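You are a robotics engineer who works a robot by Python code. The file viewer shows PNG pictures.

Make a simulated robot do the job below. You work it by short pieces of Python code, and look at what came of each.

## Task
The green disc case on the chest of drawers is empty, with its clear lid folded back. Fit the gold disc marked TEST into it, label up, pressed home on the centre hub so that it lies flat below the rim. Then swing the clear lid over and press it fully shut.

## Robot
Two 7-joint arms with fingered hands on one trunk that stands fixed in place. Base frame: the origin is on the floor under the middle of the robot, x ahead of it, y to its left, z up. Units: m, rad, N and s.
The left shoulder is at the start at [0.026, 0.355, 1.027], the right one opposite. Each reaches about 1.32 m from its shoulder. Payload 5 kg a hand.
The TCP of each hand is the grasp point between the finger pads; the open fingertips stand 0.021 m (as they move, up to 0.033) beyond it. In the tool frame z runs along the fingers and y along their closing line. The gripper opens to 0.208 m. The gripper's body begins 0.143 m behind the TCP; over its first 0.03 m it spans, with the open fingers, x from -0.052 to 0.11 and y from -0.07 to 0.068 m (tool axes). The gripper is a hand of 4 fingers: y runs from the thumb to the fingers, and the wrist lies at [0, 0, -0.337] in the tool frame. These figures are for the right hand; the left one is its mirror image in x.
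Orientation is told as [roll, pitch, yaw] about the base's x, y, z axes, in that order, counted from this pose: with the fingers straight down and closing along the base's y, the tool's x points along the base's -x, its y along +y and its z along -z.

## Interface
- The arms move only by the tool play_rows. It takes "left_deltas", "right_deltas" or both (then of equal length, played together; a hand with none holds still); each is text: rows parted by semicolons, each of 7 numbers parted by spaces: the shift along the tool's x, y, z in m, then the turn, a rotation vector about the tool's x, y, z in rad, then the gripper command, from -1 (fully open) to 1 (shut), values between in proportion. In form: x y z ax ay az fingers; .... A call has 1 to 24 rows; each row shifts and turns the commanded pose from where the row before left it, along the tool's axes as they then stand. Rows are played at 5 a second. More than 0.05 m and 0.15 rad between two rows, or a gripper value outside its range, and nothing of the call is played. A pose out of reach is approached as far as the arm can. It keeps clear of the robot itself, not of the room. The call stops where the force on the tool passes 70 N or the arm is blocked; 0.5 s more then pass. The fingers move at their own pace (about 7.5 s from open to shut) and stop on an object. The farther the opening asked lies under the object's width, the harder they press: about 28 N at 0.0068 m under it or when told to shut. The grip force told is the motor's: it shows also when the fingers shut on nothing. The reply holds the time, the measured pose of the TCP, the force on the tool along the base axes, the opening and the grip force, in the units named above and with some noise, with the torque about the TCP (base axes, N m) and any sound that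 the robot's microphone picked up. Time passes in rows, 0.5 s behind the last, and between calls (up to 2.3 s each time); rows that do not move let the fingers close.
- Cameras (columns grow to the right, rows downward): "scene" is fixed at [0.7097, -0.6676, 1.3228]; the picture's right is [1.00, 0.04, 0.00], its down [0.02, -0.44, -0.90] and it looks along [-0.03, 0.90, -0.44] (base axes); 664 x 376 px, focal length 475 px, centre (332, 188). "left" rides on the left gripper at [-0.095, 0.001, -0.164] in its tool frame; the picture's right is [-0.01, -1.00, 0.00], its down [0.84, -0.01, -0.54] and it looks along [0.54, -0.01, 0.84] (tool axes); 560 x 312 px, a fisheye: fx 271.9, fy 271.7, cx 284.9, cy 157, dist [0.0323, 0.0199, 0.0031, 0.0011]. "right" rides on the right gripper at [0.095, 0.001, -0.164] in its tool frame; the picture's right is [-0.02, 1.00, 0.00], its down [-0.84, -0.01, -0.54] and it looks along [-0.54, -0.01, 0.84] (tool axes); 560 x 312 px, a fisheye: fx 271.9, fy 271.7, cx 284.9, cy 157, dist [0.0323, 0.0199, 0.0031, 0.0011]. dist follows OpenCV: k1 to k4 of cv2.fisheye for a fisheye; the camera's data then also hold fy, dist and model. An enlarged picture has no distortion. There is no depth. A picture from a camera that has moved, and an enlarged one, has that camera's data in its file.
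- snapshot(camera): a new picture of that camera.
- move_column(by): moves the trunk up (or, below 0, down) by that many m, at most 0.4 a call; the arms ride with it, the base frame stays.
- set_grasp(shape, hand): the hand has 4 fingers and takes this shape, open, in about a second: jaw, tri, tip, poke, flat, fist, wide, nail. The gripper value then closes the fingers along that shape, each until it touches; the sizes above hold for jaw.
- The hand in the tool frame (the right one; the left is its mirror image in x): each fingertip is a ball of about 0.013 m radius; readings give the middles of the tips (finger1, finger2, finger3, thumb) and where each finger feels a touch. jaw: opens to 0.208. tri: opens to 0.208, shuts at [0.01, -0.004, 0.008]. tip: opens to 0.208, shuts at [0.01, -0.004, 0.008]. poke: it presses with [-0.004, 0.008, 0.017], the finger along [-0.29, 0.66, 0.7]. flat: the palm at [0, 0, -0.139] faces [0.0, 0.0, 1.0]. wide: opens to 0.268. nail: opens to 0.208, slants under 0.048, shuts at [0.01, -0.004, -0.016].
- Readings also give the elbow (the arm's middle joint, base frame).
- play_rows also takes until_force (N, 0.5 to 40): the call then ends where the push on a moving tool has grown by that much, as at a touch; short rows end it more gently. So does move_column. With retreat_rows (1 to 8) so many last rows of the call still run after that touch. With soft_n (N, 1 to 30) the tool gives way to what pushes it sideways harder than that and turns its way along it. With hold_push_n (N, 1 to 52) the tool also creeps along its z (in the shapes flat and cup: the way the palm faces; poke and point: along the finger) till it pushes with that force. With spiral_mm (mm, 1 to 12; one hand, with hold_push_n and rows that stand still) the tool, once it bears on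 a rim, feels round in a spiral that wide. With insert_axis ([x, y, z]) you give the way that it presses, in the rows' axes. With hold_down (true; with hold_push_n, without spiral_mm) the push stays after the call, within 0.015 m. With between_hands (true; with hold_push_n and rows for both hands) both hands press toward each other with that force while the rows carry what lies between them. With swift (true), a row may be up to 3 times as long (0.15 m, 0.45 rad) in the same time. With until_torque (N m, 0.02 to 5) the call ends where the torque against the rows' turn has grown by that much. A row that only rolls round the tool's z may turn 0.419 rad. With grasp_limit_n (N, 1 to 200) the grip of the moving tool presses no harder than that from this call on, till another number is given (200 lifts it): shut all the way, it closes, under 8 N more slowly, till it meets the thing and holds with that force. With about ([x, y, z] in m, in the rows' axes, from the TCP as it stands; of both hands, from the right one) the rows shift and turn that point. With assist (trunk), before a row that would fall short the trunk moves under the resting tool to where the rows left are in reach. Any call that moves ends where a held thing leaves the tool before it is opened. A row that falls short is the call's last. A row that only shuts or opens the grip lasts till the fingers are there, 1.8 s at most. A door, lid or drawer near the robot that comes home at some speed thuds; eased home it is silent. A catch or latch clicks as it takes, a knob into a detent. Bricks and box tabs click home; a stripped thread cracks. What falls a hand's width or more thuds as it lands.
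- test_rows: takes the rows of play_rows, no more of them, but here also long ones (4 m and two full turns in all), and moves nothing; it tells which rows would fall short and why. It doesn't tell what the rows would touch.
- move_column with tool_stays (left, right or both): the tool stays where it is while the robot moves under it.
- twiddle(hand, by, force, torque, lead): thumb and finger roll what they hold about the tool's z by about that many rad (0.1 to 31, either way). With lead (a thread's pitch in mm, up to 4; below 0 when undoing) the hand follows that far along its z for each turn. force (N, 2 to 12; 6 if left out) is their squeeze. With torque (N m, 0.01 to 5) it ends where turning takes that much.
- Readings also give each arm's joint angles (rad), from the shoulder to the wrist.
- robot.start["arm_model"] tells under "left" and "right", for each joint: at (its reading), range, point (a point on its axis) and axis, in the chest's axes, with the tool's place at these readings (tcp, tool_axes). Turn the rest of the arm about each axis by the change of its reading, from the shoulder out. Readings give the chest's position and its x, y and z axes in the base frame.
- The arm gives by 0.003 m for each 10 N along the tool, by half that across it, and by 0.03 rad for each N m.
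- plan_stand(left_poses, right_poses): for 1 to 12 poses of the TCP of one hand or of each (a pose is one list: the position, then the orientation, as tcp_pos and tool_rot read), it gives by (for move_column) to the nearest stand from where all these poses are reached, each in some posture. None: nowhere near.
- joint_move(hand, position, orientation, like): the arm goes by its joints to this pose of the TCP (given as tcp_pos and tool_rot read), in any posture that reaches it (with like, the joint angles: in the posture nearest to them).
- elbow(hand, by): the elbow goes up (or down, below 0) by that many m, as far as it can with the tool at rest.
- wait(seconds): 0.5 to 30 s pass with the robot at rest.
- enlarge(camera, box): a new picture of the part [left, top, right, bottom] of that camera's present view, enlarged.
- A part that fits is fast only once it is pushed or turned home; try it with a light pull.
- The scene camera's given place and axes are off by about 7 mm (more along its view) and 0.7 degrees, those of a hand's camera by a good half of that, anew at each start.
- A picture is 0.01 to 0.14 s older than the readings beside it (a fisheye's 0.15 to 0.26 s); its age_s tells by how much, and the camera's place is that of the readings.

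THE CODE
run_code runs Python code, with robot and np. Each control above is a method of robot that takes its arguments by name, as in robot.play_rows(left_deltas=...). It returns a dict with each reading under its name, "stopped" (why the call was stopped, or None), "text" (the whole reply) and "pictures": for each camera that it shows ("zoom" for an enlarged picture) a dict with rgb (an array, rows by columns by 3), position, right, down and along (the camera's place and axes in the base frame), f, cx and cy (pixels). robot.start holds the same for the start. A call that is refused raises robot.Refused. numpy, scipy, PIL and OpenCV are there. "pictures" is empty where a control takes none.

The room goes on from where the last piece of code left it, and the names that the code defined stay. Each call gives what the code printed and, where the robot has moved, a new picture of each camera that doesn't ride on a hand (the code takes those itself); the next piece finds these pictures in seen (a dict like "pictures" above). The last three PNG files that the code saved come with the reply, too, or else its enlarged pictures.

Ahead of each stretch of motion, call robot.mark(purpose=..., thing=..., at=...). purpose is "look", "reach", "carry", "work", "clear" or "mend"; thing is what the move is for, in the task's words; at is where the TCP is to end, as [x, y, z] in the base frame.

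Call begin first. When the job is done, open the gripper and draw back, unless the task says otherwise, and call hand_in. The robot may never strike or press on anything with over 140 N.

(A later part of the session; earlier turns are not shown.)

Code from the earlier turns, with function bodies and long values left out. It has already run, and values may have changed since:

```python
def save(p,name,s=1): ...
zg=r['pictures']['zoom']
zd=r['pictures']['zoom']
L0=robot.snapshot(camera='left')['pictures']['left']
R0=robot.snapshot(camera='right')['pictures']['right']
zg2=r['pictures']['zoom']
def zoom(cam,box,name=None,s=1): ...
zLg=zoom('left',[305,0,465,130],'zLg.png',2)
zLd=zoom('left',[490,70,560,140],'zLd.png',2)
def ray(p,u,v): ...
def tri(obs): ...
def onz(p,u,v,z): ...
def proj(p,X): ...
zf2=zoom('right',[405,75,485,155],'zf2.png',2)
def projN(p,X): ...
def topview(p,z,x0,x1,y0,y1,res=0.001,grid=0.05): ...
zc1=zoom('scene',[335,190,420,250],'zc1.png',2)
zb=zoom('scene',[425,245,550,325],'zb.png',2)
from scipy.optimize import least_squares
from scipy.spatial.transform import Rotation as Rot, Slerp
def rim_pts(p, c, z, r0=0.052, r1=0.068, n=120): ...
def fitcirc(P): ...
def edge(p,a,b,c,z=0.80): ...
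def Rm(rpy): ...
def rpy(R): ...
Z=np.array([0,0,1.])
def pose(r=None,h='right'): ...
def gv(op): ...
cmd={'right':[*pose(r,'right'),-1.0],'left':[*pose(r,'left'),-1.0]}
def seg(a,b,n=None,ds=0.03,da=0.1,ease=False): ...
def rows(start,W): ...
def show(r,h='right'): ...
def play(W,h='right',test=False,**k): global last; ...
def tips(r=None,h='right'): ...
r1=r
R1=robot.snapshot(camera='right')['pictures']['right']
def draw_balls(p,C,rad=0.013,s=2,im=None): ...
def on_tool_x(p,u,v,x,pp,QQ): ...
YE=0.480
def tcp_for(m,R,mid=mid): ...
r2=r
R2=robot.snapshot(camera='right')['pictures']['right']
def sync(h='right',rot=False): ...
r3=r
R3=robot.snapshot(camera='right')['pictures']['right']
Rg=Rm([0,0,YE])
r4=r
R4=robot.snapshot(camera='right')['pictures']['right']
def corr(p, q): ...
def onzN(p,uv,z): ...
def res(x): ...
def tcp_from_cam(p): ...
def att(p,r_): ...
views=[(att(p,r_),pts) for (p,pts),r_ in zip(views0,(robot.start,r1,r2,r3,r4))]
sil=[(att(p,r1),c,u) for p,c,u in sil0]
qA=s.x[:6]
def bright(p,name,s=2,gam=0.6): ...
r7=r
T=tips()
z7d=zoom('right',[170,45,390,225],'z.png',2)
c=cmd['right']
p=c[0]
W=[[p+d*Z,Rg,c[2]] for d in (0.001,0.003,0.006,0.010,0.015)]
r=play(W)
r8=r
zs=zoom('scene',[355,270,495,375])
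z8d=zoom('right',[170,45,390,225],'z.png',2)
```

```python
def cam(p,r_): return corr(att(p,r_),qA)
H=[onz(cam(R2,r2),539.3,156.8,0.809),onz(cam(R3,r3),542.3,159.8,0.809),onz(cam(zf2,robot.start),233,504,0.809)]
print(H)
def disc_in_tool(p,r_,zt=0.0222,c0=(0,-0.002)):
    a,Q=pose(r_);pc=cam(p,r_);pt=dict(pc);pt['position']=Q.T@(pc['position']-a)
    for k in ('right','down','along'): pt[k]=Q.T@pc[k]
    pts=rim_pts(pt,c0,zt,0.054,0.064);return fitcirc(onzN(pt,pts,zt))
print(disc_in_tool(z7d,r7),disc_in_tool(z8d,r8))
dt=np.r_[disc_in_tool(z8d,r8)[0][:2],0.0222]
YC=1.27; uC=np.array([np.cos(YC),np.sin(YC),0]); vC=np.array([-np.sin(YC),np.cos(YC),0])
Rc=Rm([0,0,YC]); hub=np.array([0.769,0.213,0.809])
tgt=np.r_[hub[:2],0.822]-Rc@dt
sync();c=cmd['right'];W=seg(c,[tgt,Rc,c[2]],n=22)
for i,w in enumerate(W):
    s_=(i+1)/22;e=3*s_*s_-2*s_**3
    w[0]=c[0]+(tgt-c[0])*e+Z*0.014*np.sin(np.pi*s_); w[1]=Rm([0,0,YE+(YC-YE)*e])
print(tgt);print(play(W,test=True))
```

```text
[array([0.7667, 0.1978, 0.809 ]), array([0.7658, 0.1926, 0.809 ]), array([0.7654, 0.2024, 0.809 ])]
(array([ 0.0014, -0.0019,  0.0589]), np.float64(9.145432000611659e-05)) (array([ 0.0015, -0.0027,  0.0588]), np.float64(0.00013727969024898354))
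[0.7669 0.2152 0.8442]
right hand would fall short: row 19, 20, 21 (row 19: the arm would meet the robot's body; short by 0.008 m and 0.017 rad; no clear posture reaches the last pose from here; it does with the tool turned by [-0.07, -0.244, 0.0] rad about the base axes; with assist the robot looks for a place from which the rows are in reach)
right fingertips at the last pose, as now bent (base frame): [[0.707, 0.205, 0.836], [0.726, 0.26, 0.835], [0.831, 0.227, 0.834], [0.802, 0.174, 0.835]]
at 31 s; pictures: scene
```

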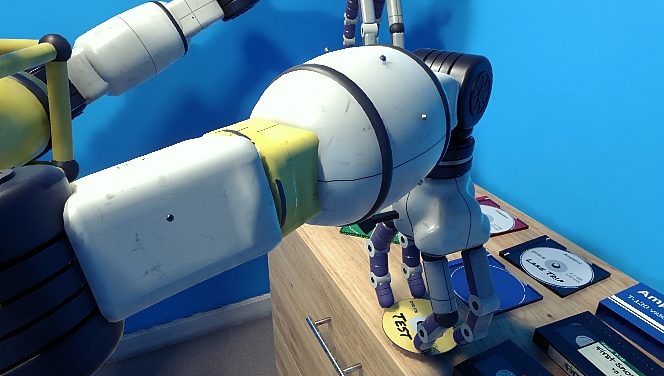

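```python
def cap(p,uv,rad):
    im=np.asarray(p['rgb']).astype(float)[...,0];u,v=int(round(uv[0])),int(round(uv[1]))
    w=im[v-rad:v+rad+1,u-rad:u+rad+1];bg=np.median(w);ww=np.clip((w-bg)/(w.max()-bg)-0.3,0,0.4)
    yy,xx=np.mgrid[-rad:rad+1,-rad:rad+1];return np.array([u+(ww*xx).sum()/ww.sum(),v+(ww*yy).sum()/ww.sum()])
z8g=zoom('right',[500,170,560,240],'z8g.png',1)
st=robot.start
G=[('R',att(zf2,st),cap(zf2,(233,504),16)),('R',att(R2,r2),cap(R2,(539.3,156.8),8)),('R',att(R3,r3),cap(R3,(542.3,159.8),8)),('R',att(R4,r4),cap(R4,(529.5,204),6)),('S',zc1,cap(zc1,(330,193),25)),('L',zLg,cap(zLg,(313,373.5),16))]
B=[('R',att(R0,st),cap(R0,(338,202.5),5)),('R',att(R1,r1),cap(R1,(312.5,195),7)),('R',att(R2,r2),cap(R2,(319,201.5),9)),('R',att(R3,r3),cap(R3,(319,206),9)),('R',att(R4,r4),cap(R4,(319,261.5),9)),('S',zb,cap(zb,(331,182),25)),('L',L0,cap(L0,(522.7,35),5))]
for k,p,uv in G+B: print(k,uv)
ptsS=rim_pts(zd,[0.8246,-0.1023],0.801)[::3];ptsL=rim_pts(zLd,[0.8179,-0.0979],0.801)[::3]
def inl(p,pts,z):
    P=onzN(p,pts,z);c,_=fitcirc(P);return pts[abs(np.hypot(P[:,0]-c[0],P[:,1]-c[1])-c[2])<0.0004]
V=[(p,inl(p,pts,0.804)[::3]) for p,pts in views]
def res2(x):
    q={'R':x[:6],'S':x[6:12],'L':x[12:18]};d0=x[18:20];d1=x[20:22];zt=x[22];rl=x[23];g=np.r_[x[24:26],x[28]];b=np.r_[x[26:28],x[28]];rb=x[29]
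    o=[x[:3]/0.003,x[3:6]/0.005,x[6:9]/0.005,x[9:12]/0.008,x[12:15]/0.003,x[15:18]/0.005,[(zt-0.8013)/0.0005,(rl-0.0595)/0.0002,(rb-0.0135)/0.0007]]
    for i,(p,pts) in enumerate(V):
        P=onzN(corr(p,q['R']),pts,zt);d=d0 if i<3 else d1;o.append((np.hypot(P[:,0]-d[0],P[:,1]-d[1])-rl)/0.001)
    for k,p,pts in (('S',zd,ptsS),('L',zLd,ptsL)):
        P=onzN(corr(p,q[k]),pts,zt);o.append((np.hypot(P[:,0]-d0[0],P[:,1]-d0[1])-rl)/0.0007)
    for X,obs in ((g,G),(b,B)):
        for k,p,uv in obs:
            oo,d=ray(corr(p,q[k]),*uv);o.append(np.cross(X-oo,d)/(0.0005 if k=='R' else 0.0002))
    for p,c,uvs in sil:
        pp=corr(p,q['R']);o.append([(np.linalg.norm(np.cross(c-pp['position'],ray(pp,u/2-.25,v/2-.25)[1]))-rb)/0.0015 for u,v in uvs])
    return np.concatenate(o)
x0=np.r_[np.zeros(18),0.82,-0.109,0.82,-0.108,0.8013,0.0595,0.768,0.208,0.95,0.005,0.809,0.0135]
s=least_squares(res2,x0,x_scale=0.001,loss='soft_l1');x=s.x;print(s.cost);print(x[:6],x[6:12],x[12:18],x[18:],sep='\n')
qA,qS,qL=x[:6],x[6:12],x[12:18];hub=np.r_[x[24:26],x[28]]
```

```text
R [233.7159 503.3882]
R [540.2546 157.4607]
R [542.8779 160.0061]
R [529.6463 204.2247]
S [329.6509 192.3474]
L [312.4485 374.9063]
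R [337.6763 201.8751]
R [312.2254 194.5909]
R [318.9107 201.896 ]
R [318.9204 206.1583]
R [319.1067 261.363 ]
S [330.4242 181.2055]
L [522.6022  34.6676]
44.02197475863149
[ 0.0058 -0.0026  0.0044  0.0068 -0.0044  0.0033]
[ 0.0028 -0.0024  0.0056 -0.0101 -0.0069  0.0046]
[ 0.0043  0.0024 -0.0025  0.0061  0.0017  0.0041]
[ 0.8198 -0.1086  0.819  -0.1082  0.8011  0.0591  0.7669  0.2047  0.9464  0.0004  0.8059  0.0147]
at 33 s; pictures: z8g.png
```

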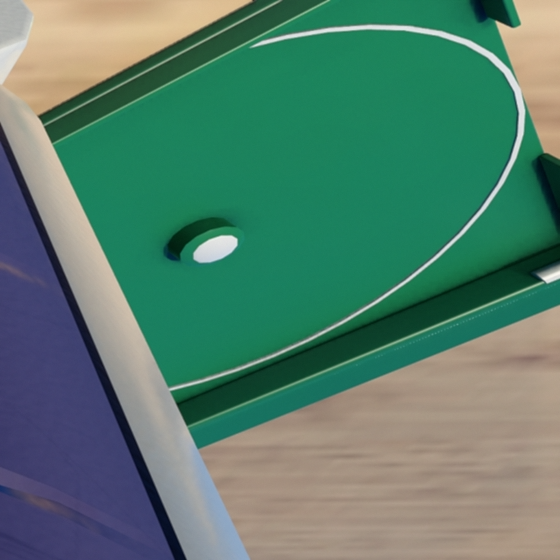

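```python
cL=corr(zLg,qL);cS=corr(zg,qS);cS2=corr(zg2,qS);cS1=corr(zc1,qS)
C={}
for nm,o in (('FR',[(cL,296,211),(cS,472.5,157)]),('FL',[(cL,156,397),(cS,247,122)]),('NR',[(cL,462,339),(cS,415,298)]),('NL',[(cL,315,497),(cS,163,253)]),('pinR',[(cL,305,235),(cS1,532.5,126)]),('pinL',[(cL,178,401),(cS1,225,76.5)]),('lidR',[(cL,190,99),(cS2,469,105)]),('lidL',[(cL,36,343),(cS2,308,83)])):
    X,e=tri(o);C[nm]=X;print(nm,X,e,(X-hub)@uC,(X-hub)@vC)
for a,b in (('FL','FR'),('NL','NR'),('pinL','pinR')):
    d=C[a]-C[b];print(np.arctan2(-d[0],d[1]))
dt=np.r_[disc_in_tool(z8d,r8)[0][:2],0.0222];print(dt)
tgt=np.r_[hub[:2],0.819]-Rc@dt
def carryW(n=22):
    c=cmd['right'];W=[]
    for i in range(n):
        s_=(i+1)/n;e=3*s_*s_-2*s_**3
        W.append([c[0]+(tgt-c[0])*e+Z*0.014*np.sin(np.pi*s_),Rm([0,0,YE+(YC-YE)*e]),c[2]])
    return W
W=carryW()
sync('left')
RL=Rm([-0.35,0,YC-np.pi/2]); pL=np.r_[hub[:2],0.99]+0.215*uC
WL=seg(cmd['left'],[pL,RL,gv(0.06)],n=22,ease=True)
print(play(W,test=True));print(robot.test_rows(right_deltas=rows(cmd['right'],W),left_deltas=rows(cmd['left'],WL))['text'])
print(robot.plan_stand(right_poses=[[*(tgt-0.015*Z),0,0,YC]])['text'])
```

```text
FR [0.8498 0.2602 0.8079] [0.0002, 0.0002] 0.07753762002231264 -0.06266932683775257
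FL [0.7314 0.2972 0.807 ] [0.0004, 0.0004] 0.0777965666551472 0.061366805865818434
NR [0.808  0.1255 0.807 ] [0.0, 0.0] -0.06354307181734552 -0.06270342928865252
NL [0.689  0.1616 0.8068] [0.0003, 0.0003] -0.06424459382954083 0.06162384504748295
pinR [0.8396 0.2492 0.8076] [0.0002, 0.0002] 0.06397979845279875 -0.0562498385001826
pinL [0.7326 0.2824 0.8074] [0.0, 0.0] 0.06403204445490353 0.0558516749195027
lidR [0.8794 0.3571 0.8715] [0.0003, 0.0003] 0.17889024084621577 -0.062286717776241896
lidL [0.7611 0.3942 0.872 ] [0.0, 0.0] 0.1792864242132284 0.06168656325235017
1.2679123320681136
1.2756424832845044
1.269533940294576
[ 0.0014 -0.0028  0.0222]
right hand would fall short: row 20, 21 (row 20: the arm would meet the robot's body; short by 0.004 m and 0.017 rad; no clear posture reaches the last pose from here; it does with the tool turned by [-0.07, -0.244, 0.0] rad about the base axes; with assist the robot looks for a place from which the rows are in reach)
right fingertips at the last pose, as now bent (base frame): [[0.705, 0.197, 0.832], [0.723, 0.252, 0.832], [0.828, 0.219, 0.831], [0.799, 0.166, 0.832]]
right hand would fall short: row 20, 21 (row 20: the arm would meet the robot's body; short by 0.003 m and 0.0 rad; no clear posture reaches the last pose from here; it does with the tool turned by [-0.07, -0.244, 0.0] rad about the base axes; with assist the robot looks for a place from which the rows are in reach)
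left fingertips at the last pose, as now bent (base frame): [[0.89, 0.505, 0.943], [0.834, 0.522, 0.943], [0.769, 0.312, 1.024], [0.825, 0.295, 1.024]]
right fingertips at the last pose, as now bent (base frame): [[0.705, 0.197, 0.832], [0.723, 0.252, 0.832], [0.828, 0.219, 0.831], [0.799, 0.166, 0.832]]
by: 0.1
at 36 s; pictures: scene
```

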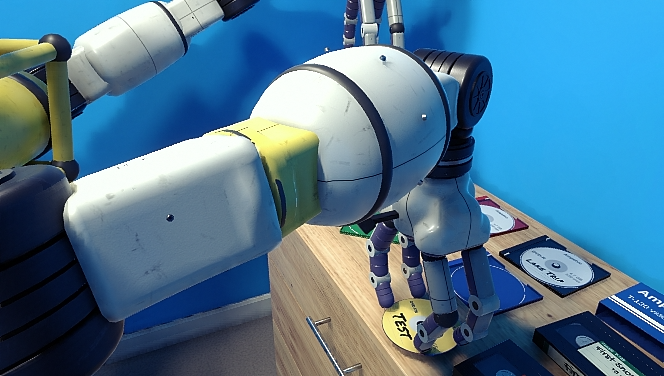

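```python
hinge=np.r_[hub[:2],0.8085]+0.064*uC
RP=[[*(tgt+np.array(d)),0,0,YC] for d in ([0,0,0],[0,0,-0.02],[0.008,0.008,-0.02],[-0.008,0.008,-0.02],[0.008,0.008,0.01],[-0.008,0.008,0.01])]
LP=[[*pL,-0.35,0,YC-np.pi/2]]+[[*(hinge+0.125*(np.cos(a)*uC+np.sin(a)*Z)+0.02*Z),ro,0,YC-np.pi/2] for a,ro in ((0.4,-0.5),(1.57,0),(2.6,0.3),(3.14,0))]
print(robot.plan_stand(right_poses=RP)['text'],robot.plan_stand(left_poses=LP)['text'])
for dz in (0.1,0.15,0.2):
    sh=lambda P:[[p[0],p[1],p[2]-dz,*p[3:]] for p in P]
    print(dz,robot.plan_stand(right_poses=sh(RP))['text'],robot.plan_stand(left_poses=sh(LP))['text'])
z=zoom('right',[170,45,390,225]);print(disc_in_tool(z,r8))
```

```text
by: None by: 0.1
0.1 by: None by: 0.0
0.15 by: None by: 0.0
0.2 by: None by: 0.0
(array([ 0.0014, -0.0028,  0.059 ]), np.float64(0.0001396906819964086))
at 41 s; pictures: scene, 077_zoom.png
```

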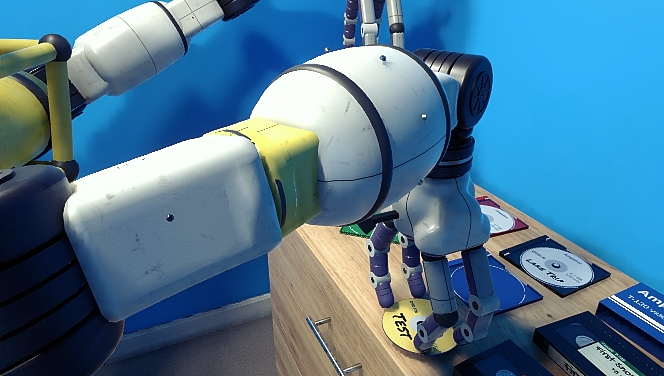

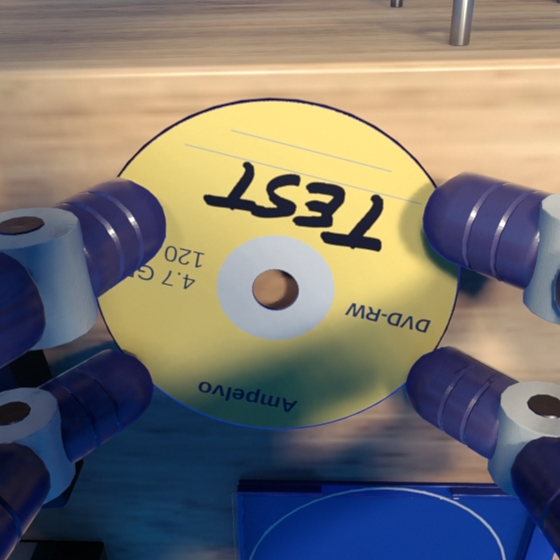

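```python
import time
t0=time.time()
base=tgt-0.012*Z
for d in ([0,0],[0.004,0],[0,0.003],[0,0.006],[0.004,0.004],[-0.008,0.008],[0.008,0]):
    print(d,robot.plan_stand(right_poses=[[*(base+np.r_[d,0]),0,0,YC]])['text'],round(time.time()-t0))
def tst(p,R,n=14):
    t=play(seg(cmd['right'],[p,R,cmd['right'][2]],n=n),test=True);return t.split('\n')[0]
for dz in (0,-0.05,-0.1,-0.15,-0.2):
    for dy in (0,0.01): print(dz,dy,tst(base+np.array([0,dy,dz]),Rc))
print(time.time()-t0)
```

```text
[0, 0] by: 0.1 1
[0.004, 0] by: None 1
[0, 0.003] by: None 1
[0, 0.006] by: None 1
[0.004, 0.004] by: None 1
[-0.008, 0.008] by: None 2
[0.008, 0] by: None 2
0 0 right hand would fall short: row 14 (row 14: the arm would meet the robot's body; short by 0.008 m and 0.017 rad; no clear posture reaches the last pose from here; it does with the tool turned by [-0.07, -0.244, 0.0] rad about the base axes; with assist the robot looks for a place from which the rows are in reach)
0 0.01 right hand would fall short: row 14 (row 14: the arm would meet the robot's body; short by 0.019 m and 0.052 rad; no clear posture reaches the last pose from here; it does with the tool turned by [-0.07, -0.244, 0.0] rad about the base axes; with assist the robot looks for a place from which the rows are in reach)
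-0.05 0 every row is in reach
-0.05 0.01 right hand would fall short: row 14 (row 14: the arm would meet the robot's body; short by 0.012 m and 0.035 rad; no clear posture reaches the last pose from here; it does with the tool turned by [-0.07, -0.244, 0.0] rad about the base axes; with assist the robot looks for a place from which the rows are in reach)
-0.1 0 every row is in reach
-0.1 0.01 right hand would fall short: row 14 (row 14: the arm would meet the robot's body; short by 0.009 m and 0.017 rad; no clear posture reaches the last pose from here; it does with the tool turned by [-0.07, -0.244, 0.0] rad about the base axes; with assist the robot looks for a place from which the rows are in reach)
-0.15 0 every row is in reach
-0.15 0.01 right hand would fall short: row 14 (row 14: the arm would meet the robot's body; short by 0.007 m and 0.017 rad; no clear posture reaches the last pose from here; it does with the tool turned by [-0.07, -0.244, 0.0] rad about the base axes; with assist the robot looks for a place from which the rows are in reach)
-0.2 0 every row is in reach
-0.2 0.01 right hand would fall short: row 14 (row 14: the arm would meet the robot's body; short by 0.009 m and 0.017 rad; the last pose is in reach with the trunk moved by -0.1 m; with assist the robot looks for a place from which the rows are in reach)
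4.050079822540283
at 49 s; pictures: scene
```

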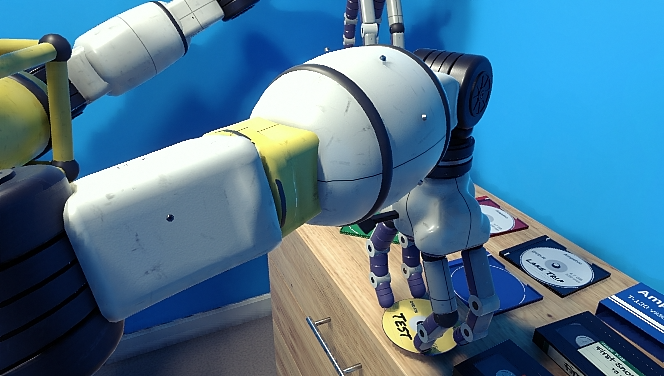

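```python
robot.mark(purpose='carry',thing='gold disc marked TEST',at=[0.765,0.207,0.83])
r=robot.move_column(by=0.13,tool_stays='both');last=r;r9=r;print(r['text'])
z=zoom('right',[170,45,390,225]);dd=disc_in_tool(z,r9);print(dd)
sync('right',True);sync('left',True)
PC=-0.025;Rc=Rm([0,PC,YC]);tgt=np.r_[hub[:2],0.818]-Rc@dt
def carryW(n=22):
    c=cmd['right'];W=[];e0=rpy(c[1])
    for i in range(n):
        s_=(i+1)/n;e=3*s_*s_-2*s_**3
        W.append([c[0]+(tgt-c[0])*e+Z*0.014*np.sin(np.pi*s_),Rm(e0+(np.array([0,PC,YC])-e0)*e),c[2]])
    return W
W=carryW();WL=seg(cmd['left'],[pL,RL,gv(0.06)],n=22,ease=True)
print(robot.test_rows(right_deltas=rows(cmd['right'],W),left_deltas=rows(cmd['left'],WL))['text'])
for dy in (0.004,0.008,0.012): print(dy,tst(tgt+np.array([0,dy,-0.012]),Rc))
```

```text
t: 52.1
left_tcp_pos: [0.75, 0.446, 1.0926]
left_tool_rot: [0.0, 0.0, 0.212]
left_force: [0.0, -0.7, -0.3]
left_moment: [-0.01, 0.06, -0.03]
left_opening: 0.2078
left_gripper_force: 0.1
left_shape: jaw
left_fingertips: [[-0.0289, 0.1171, 0.0072], [0.0294, 0.1169, 0.0081], [0.0288, -0.117, 0.0078], [-0.0289, -0.1171, 0.0082]]
left_joint angles: [1.946, 0.805, -1.59, 1.445, -1.34, 1.848, -0.688]
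left_elbow: [0.3748, 0.6973, 1.2947]
right_tcp_pos: [0.8205, -0.11, 0.836]
right_tool_rot: [-0.002, 0.003, 0.477]
right_force: [-0.5, 0.2, 0.1]
right_moment: [0.0, 0.03, -0.02]
right_opening: 0.0765
right_gripper_force: 6.1
right_shape: tip
right_fingertips: [[0.0287, 0.0531, 0.0085], [-0.0286, 0.0521, 0.0079], [-0.0288, -0.058, 0.0088], [0.0297, -0.0462, 0.0085]]
right_touch: [[0.0217, 0.0524, 0.0231], [-0.0216, 0.0523, 0.0226], [-0.0218, -0.0581, 0.0243], -]
right_joint angles: [1.714, 0.29, -1.772, 1.255, -1.393, 1.463, 2.037]
right_elbow: [0.516, -0.468, 1.2161]
trunk travel left (down, up): [-0.534, 0.087]
chest position: [0.0007, -0.0002, 1.1549]
chest axes: [[1.0, 0.0, -0.0024], [0.0, 1.0, 0.0], [0.0024, 0.0, 1.0]]
(array([ 0.0014, -0.0028,  0.059 ]), np.float64(0.00013908629306070425))
every row is in reach
left fingertips at the last pose, as now bent (base frame): [[0.89, 0.503, 0.943], [0.835, 0.52, 0.943], [0.77, 0.31, 1.024], [0.825, 0.293, 1.024]]
right fingertips at the last pose, as now bent (base frame): [[0.704, 0.196, 0.832], [0.722, 0.251, 0.834], [0.827, 0.219, 0.833], [0.799, 0.166, 0.832]]
0.004 every row is in reach
0.008 every row is in reach
0.012 every row is in reach
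at 54 s; pictures: scene, 098_zoom.png
```

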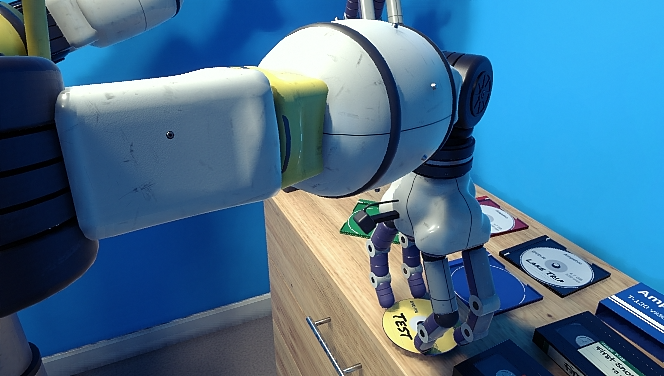

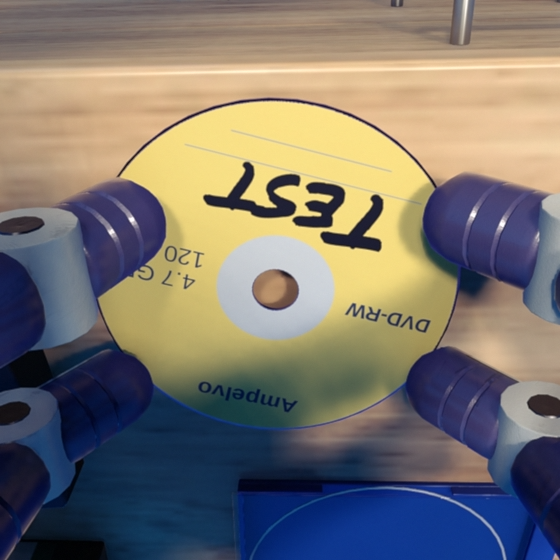

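```python
def play2(WR,WL,**k):
    global last
    r=robot.play_rows(right_deltas=rows(cmd['right'],WR),left_deltas=rows(cmd['left'],WL),**k);last=r
    for h,W in (('right',WR),('left',WL)):
        cmd[h]=[W[-1][0].copy(),W[-1][1].copy(),W[-1][2]];p,R=pose(r,h);print(h,'err',p-cmd[h][0],Rot.from_matrix(R@cmd[h][1].T).as_rotvec())
    print(r['text']);return r
PC=-0.018;Rc=Rm([0,PC,YC]);tgt=np.r_[hub[:2],0.818]-Rc@dt
W=carryW(24);WL=seg(cmd['left'],[pL,RL,gv(0.075)],n=24,ease=True)
t=robot.test_rows(right_deltas=rows(cmd['right'],W),left_deltas=rows(cmd['left'],WL))['text'];print(t)
assert t.startswith('every')
r=play2(W,WL);r10=r
z10=zoom('right',[160,35,400,235],'z.png',2)
z10h=zoom('right',[255,110,305,160],'zh.png',2)
L10=robot.snapshot(camera='left')['pictures']['left'];save(L10,'l.png',2)
```

```text
every row is in reach
left fingertips at the last pose, as now bent (base frame): [[0.89, 0.504, 0.943], [0.835, 0.521, 0.943], [0.77, 0.311, 1.024], [0.825, 0.294, 1.024]]
right fingertips at the last pose, as now bent (base frame): [[0.704, 0.196, 0.833], [0.722, 0.251, 0.834], [0.827, 0.219, 0.833], [0.799, 0.166, 0.833]]
right err [-0.0015 -0.0003  0.0013] [0.0047 0.0017 0.0031]
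left err [ 0.0014 -0.001  -0.0005] [-0.0026  0.0018  0.0008]
t: 62.0
left_tcp_pos: [0.832, 0.4091, 0.9895]
left_tool_rot: [-0.353, 0.001, -0.3]
left_force: [1.2, 0.3, -0.6]
left_moment: [-0.01, 0.03, -0.03]
left_opening: 0.0727
left_gripper_force: 0.0
left_shape: jaw
left_fingertips: [[-0.029, 0.0485, 0.0098], [0.0289, 0.0488, 0.0089], [0.0285, -0.0492, 0.009], [-0.0288, -0.0492, 0.0087]]
left_joint angles: [1.703, 0.716, -1.478, 1.101, -1.208, 1.731, -1.415]
left_elbow: [0.4259, 0.6611, 1.2125]
right_tcp_pos: [0.7631, 0.2062, 0.8415]
right_tool_rot: [0.003, -0.022, 1.273]
right_force: [0.7, 0.6, 0.1]
right_moment: [-0.04, -0.03, 0.01]
right_opening: 0.0765
right_gripper_force: 5.5
right_shape: tip
right_fingertips: [[0.0287, 0.0531, 0.0085], [-0.0286, 0.0521, 0.0079], [-0.0288, -0.058, 0.0088], [0.0297, -0.0462, 0.0085]]
right_touch: [[0.0221, 0.0521, 0.0233], [-0.0215, 0.0518, 0.0238], [-0.0219, -0.0581, 0.0241], -]
right_joint angles: [1.662, -0.248, -1.693, 0.829, -1.401, 1.503, 1.367]
right_elbow: [0.5051, -0.1914, 1.1968]
left joints allow a turn about the tool's z of: [1.571, -4.538]
right joints allow a turn about the tool's z of: [1.571, -4.363]
trunk travel left (down, up): [-0.534, 0.087]
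chest position: [0.0007, -0.0002, 1.155]
chest axes: [[1.0, 0.0, -0.0024], [0.0, 1.0, 0.0], [0.0024, 0.0, 1.0]]
at 65 s; pictures: scene, z.png, zh.png, l.png
```

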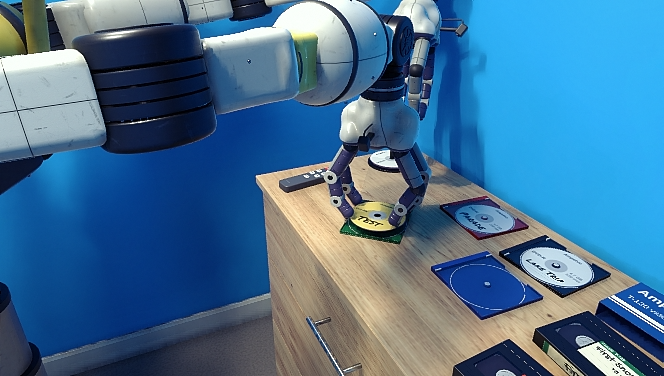

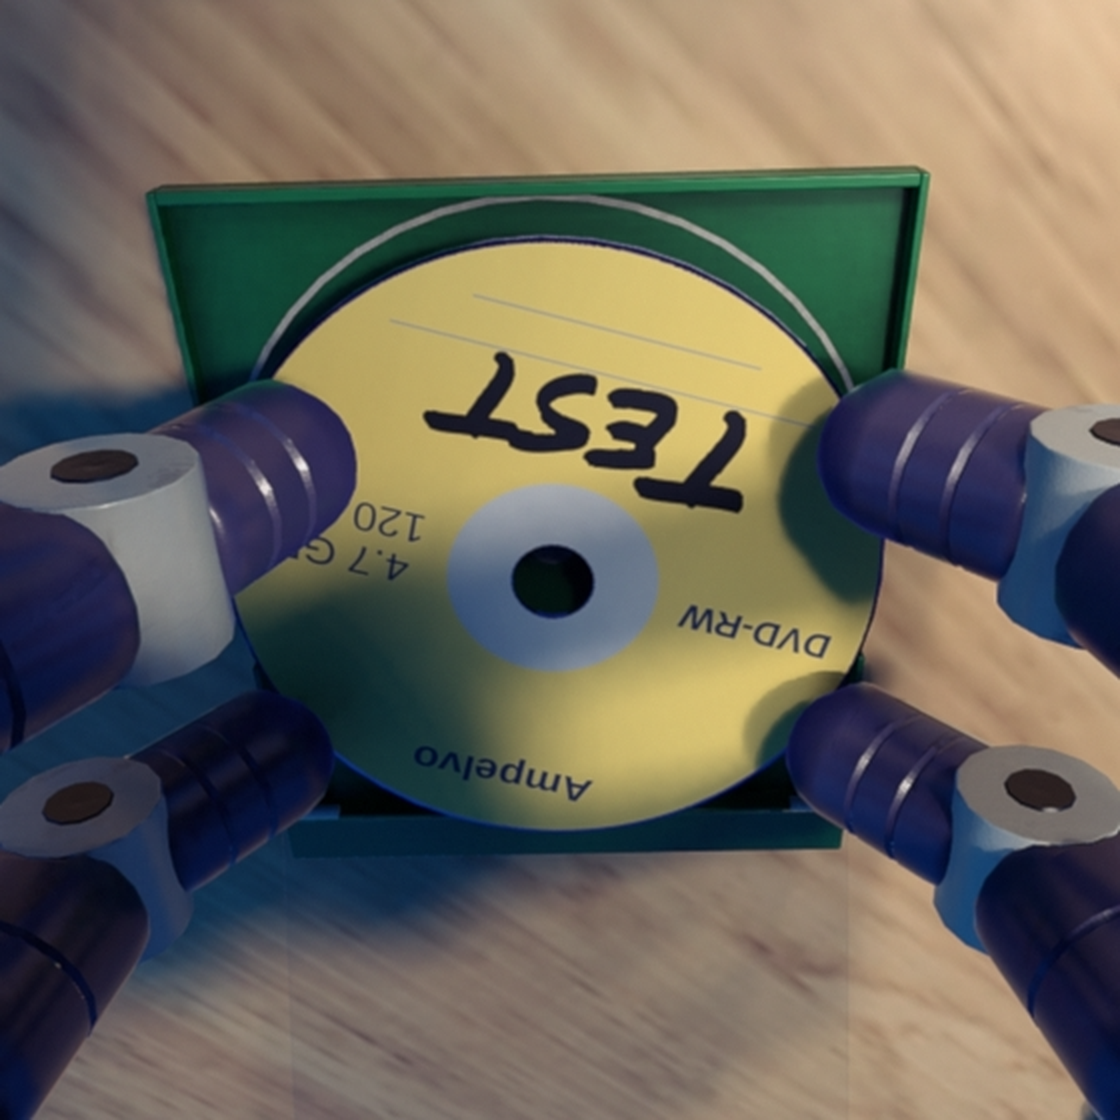

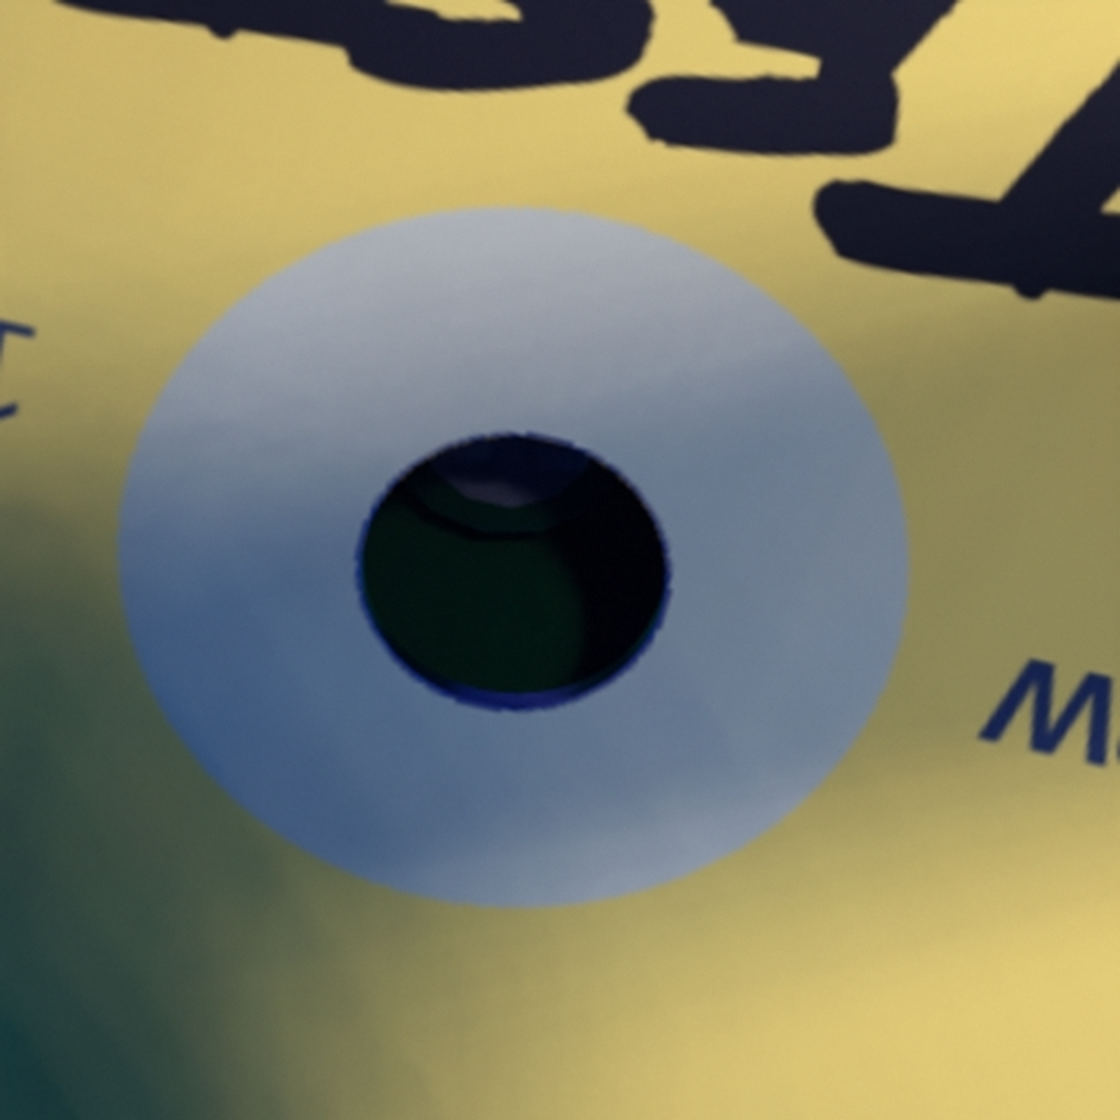

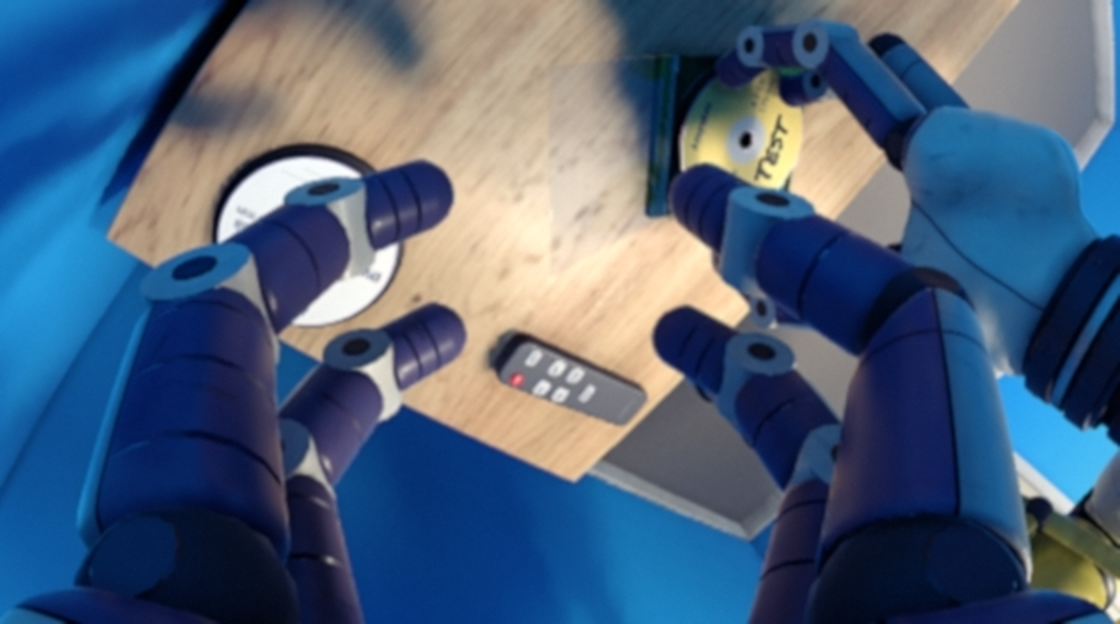

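```python
zS10=zoom('scene',[335,190,420,250]);bright(zS10,'zs.png',gam=0.8)
zL10=zoom('left',[315,15,415,115]);bright(zL10,'zl.png',gam=0.6)
bright(z10,'z.png',gam=0.6)
```

```text
at 67 s; pictures: zs.png, zl.png, z.png
```

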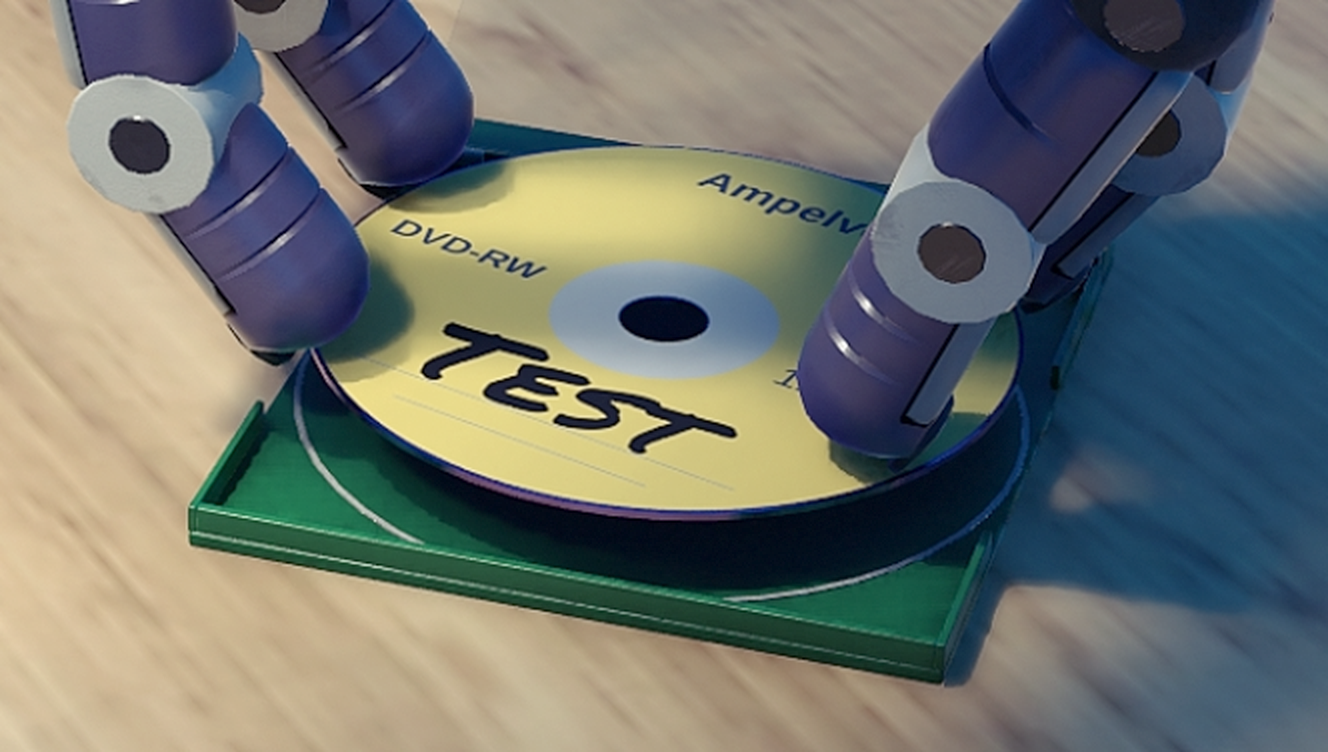

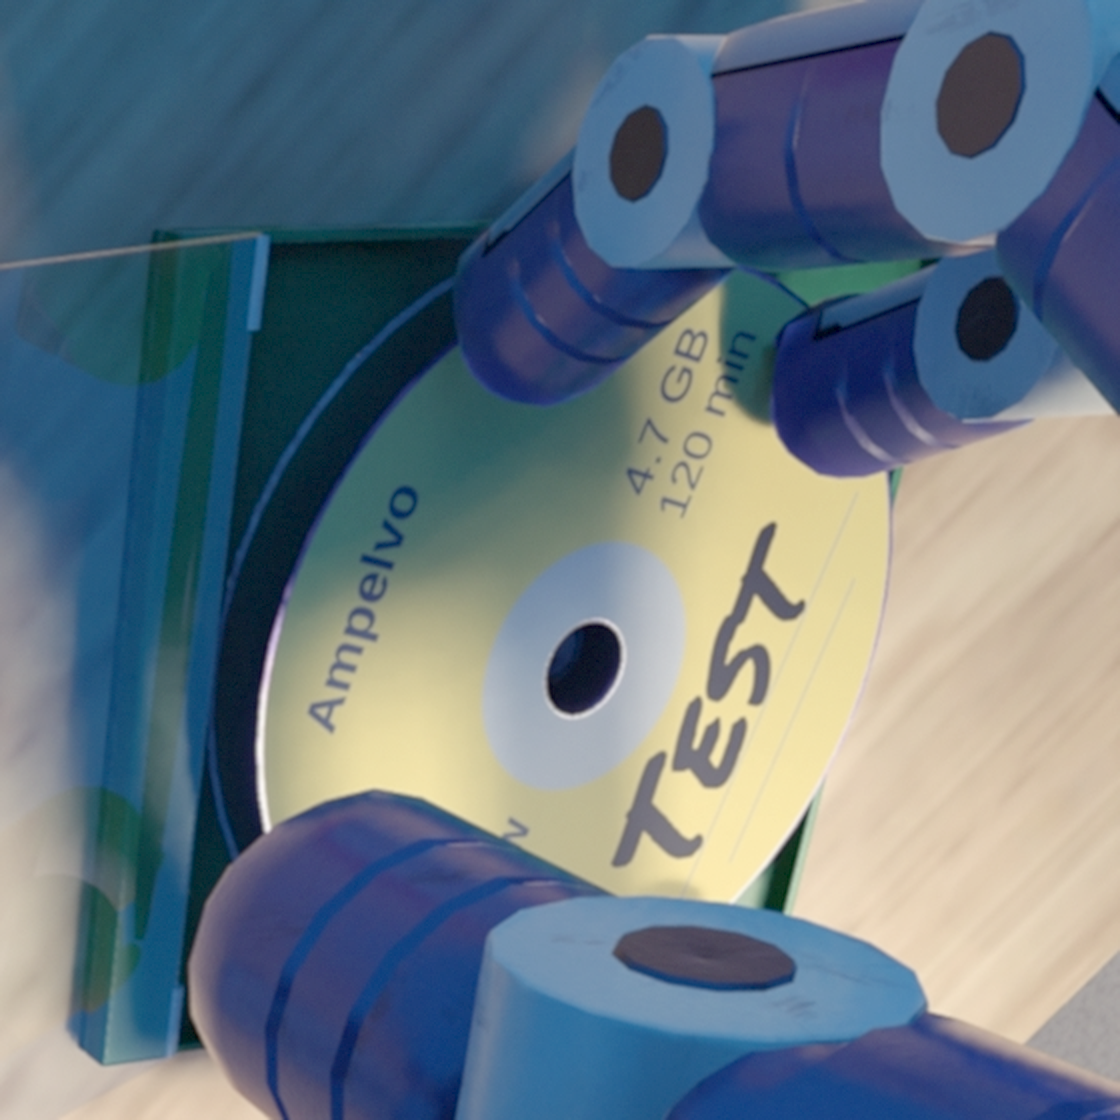

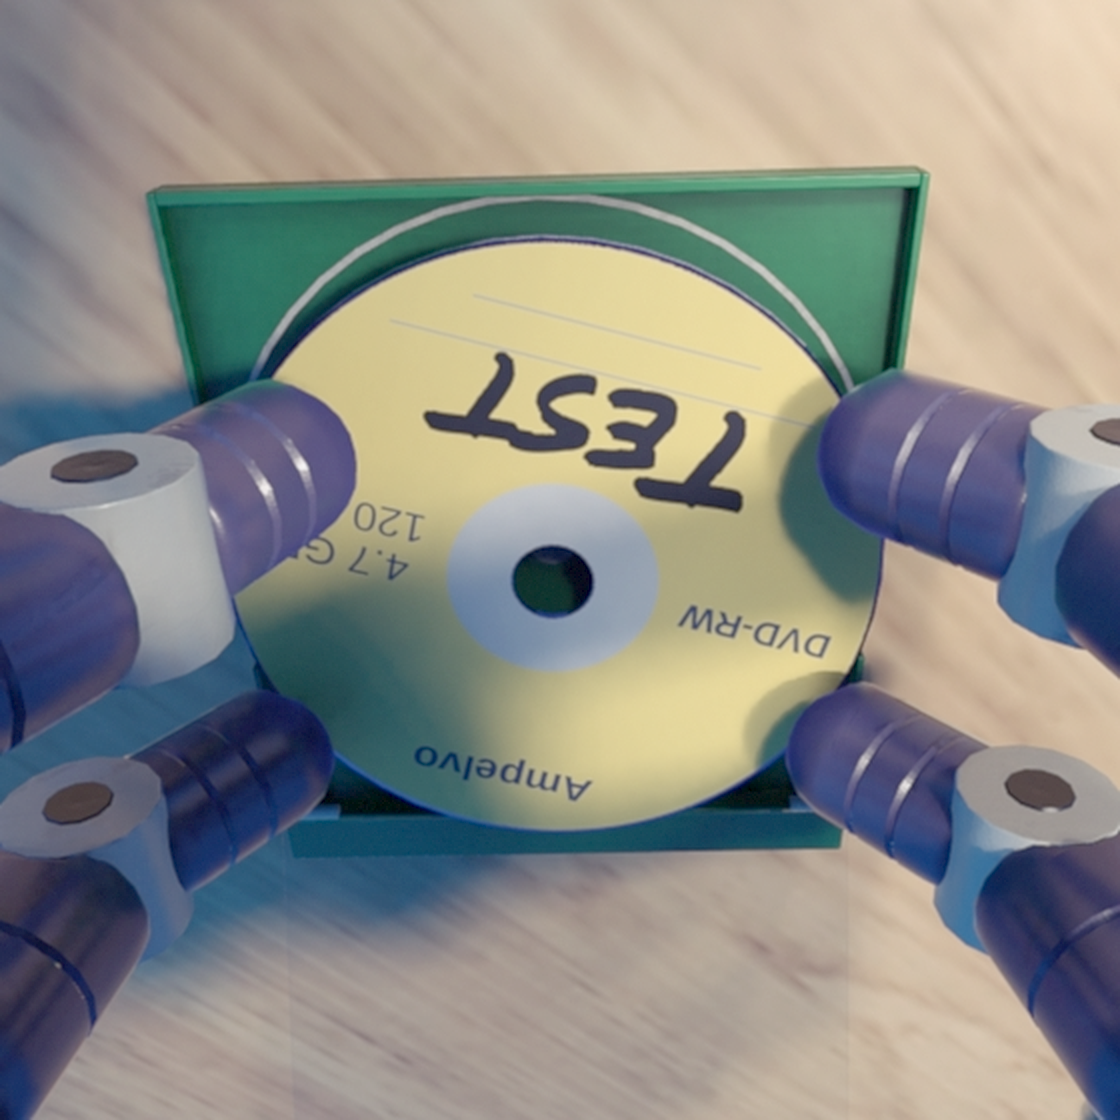

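```python
ZR=0.8072
def cw(u,v,z=0): return np.r_[hub[:2],ZR]+u*uC+v*vC+z*Z
def wc(X): d=np.array(X)-cw(0,0); return np.stack([d@uC,d@vC,d[...,2]],-1)
def reg(p,obs,s=2):
    X=np.array([o[0] for o in obs]);U=np.array([o[1] for o in obs])/s-0.5*(1-1/s)
    f=lambda q:np.r_[((projN(corr(p,q),X)-U)/0.5).ravel(),q[:3]/0.004,q[3:]/0.004]
    so=least_squares(f,np.zeros(6),x_scale=0.001);print('reg',so.x,(so.fun[:-6]*0.5).round(1));return corr(p,so.x)
NR,NL,FR,FL=cw(-0.064,-0.0623),cw(-0.064,0.0623),cw(0.0778,-0.0623,0.0007),cw(0.0778,0.0623,0.0007)
pR=reg(cam(z10,r10),[(NR,(146,192)),(NL,(930,171)),(FR,(293,857)),(FL,(841,848))])
pS=reg(corr(zS10,qS),[(cw(0,0,-0.0012),(660,385.5)),(NL,(188,505)),(NR,(945,646)),(FR,(1117,222)),(FL,(438,113))])
pLc=reg(corr(zL10,qL),[(cw(0.064,-0.0623,0.0005),(264,235)),(cw(0.064,-0.0503,0.0005),(253,330)),(cw(0.064,0.0503,0.0005),(177,988)),(cw(0.064,0.0623,0.0005),(171,1057)),(FL,(104,1064))])
h2=lambda p,u,v:(p,u/2-.25,v/2-.25)
o=[h2(pR,553,581),h2(pS,664.5,318),h2(pLc,585,668)]
for oo in (o,[o[0],o[2]],o[1:],o[:2]):
    X,e=tri(oo);print(wc(X),e)
a,Q=pose(r10);print(wc(a+Q@dt))
print('notch',wc(onz(pS,130,201,ZR)),wc(onz(pS,528,185,ZR)),'table',[wc(onz(pS,472,341,ZR-h)) for h in (0.008,0.009,0.010)])
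```

```text
reg [-0.0007  0.0022  0.0021  0.0028 -0.0019  0.0042] [-0.2 -0.2  0.1  0.3  0.2 -0.1 -0.2 -0.1]
reg [-0.0037  0.0015  0.0015  0.0014  0.0035 -0.0021] [ 0.3  0.2 -0.   0.4 -0.5 -0.3  0.1  0.   0.  -0.3]
reg [-0.0022  0.0009 -0.0027  0.0009 -0.0001  0.0018] [-0.1  0.7  0.2 -0.7  1.3 -0.   0.5 -0.9 -1.8  0.8]
[0.0019 0.0003 0.011 ] [0.0002, 0.0001, 0.0002]
[0.0019 0.0002 0.0111] [0.0001, 0.0001]
[0.0017 0.0002 0.011 ] [0.0001, 0.0001]
[0.0021 0.0004 0.0108] [0.0, 0.0]
[-0.0006  0.0014  0.0121]
notch [-0.0292  0.0613  0.    ] [ 0.0249 -0.0622  0.    ] table [array([-0.0622, -0.0625, -0.008 ]), array([-0.0607, -0.0622, -0.009 ]), array([-0.0592, -0.0619, -0.01  ])]
at 67 s; pictures: none, as the robot has not moved
```

```python
c=cmd['right'];dc=c[0]+c[1]@dt
Rc=Rm([-0.002,-0.003,YC-0.002]);p=dc-0.0019*uC-0.0003*vC-0.0078*Z-Rc@dt
W=seg(c,[p,Rc,c[2]],n=5)
t=play(W+[[p-0.006*Z+0.002*uC,Rc,c[2]]],test=True);print(t);assert t.startswith('every')
r=play(W,until_force=4);r11=r
z11=zoom('right',[160,35,400,235]);bright(z11,'z.png',gam=0.6)
z11h=zoom('right',[255,110,305,160]);bright(z11h,'zh.png',s=1,gam=0.6)
zS11=zoom('scene',[335,190,420,250]);bright(zS11,'zs.png',gam=0.8)
zL11=zoom('left',[315,15,415,115]);bright(zL11,'zl.png',gam=0.6)
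```

```text
every row is in reach
right fingertips at the last pose, as now bent (base frame): [[0.705, 0.196, 0.819], [0.723, 0.251, 0.819], [0.828, 0.219, 0.819], [0.799, 0.166, 0.819]]
t: 71.3
right_tcp_pos: [0.7628, 0.2068, 0.8322]
right_tool_rot: [-0.002, -0.007, 1.27]
right_force: [-0.5, 0.4, 0.0]
right_moment: [0.0, -0.04, -0.02]
right_opening: 0.0765
right_gripper_force: 6.0
right_shape: tip
right_fingertips: [[0.0287, 0.0531, 0.0085], [-0.0286, 0.0521, 0.0079], [-0.0288, -0.058, 0.0088], [0.0297, -0.0462, 0.0085]]
right_touch: [[0.0228, 0.0525, 0.023], [-0.0221, 0.0519, 0.0225], [-0.022, -0.0583, 0.0232], -]
right_joint angles: [1.656, -0.26, -1.703, 0.815, -1.407, 1.508, 1.365]
right_elbow: [0.5038, -0.1878, 1.192]
right joints allow a turn about the tool's z of: [1.571, -4.363]
stopped None err [-0.0015  0.0019 -0.0002] [ 0.0038 -0.0012  0.002 ]
at 75 s; pictures: scene, zh.png, zs.png, zl.png
```

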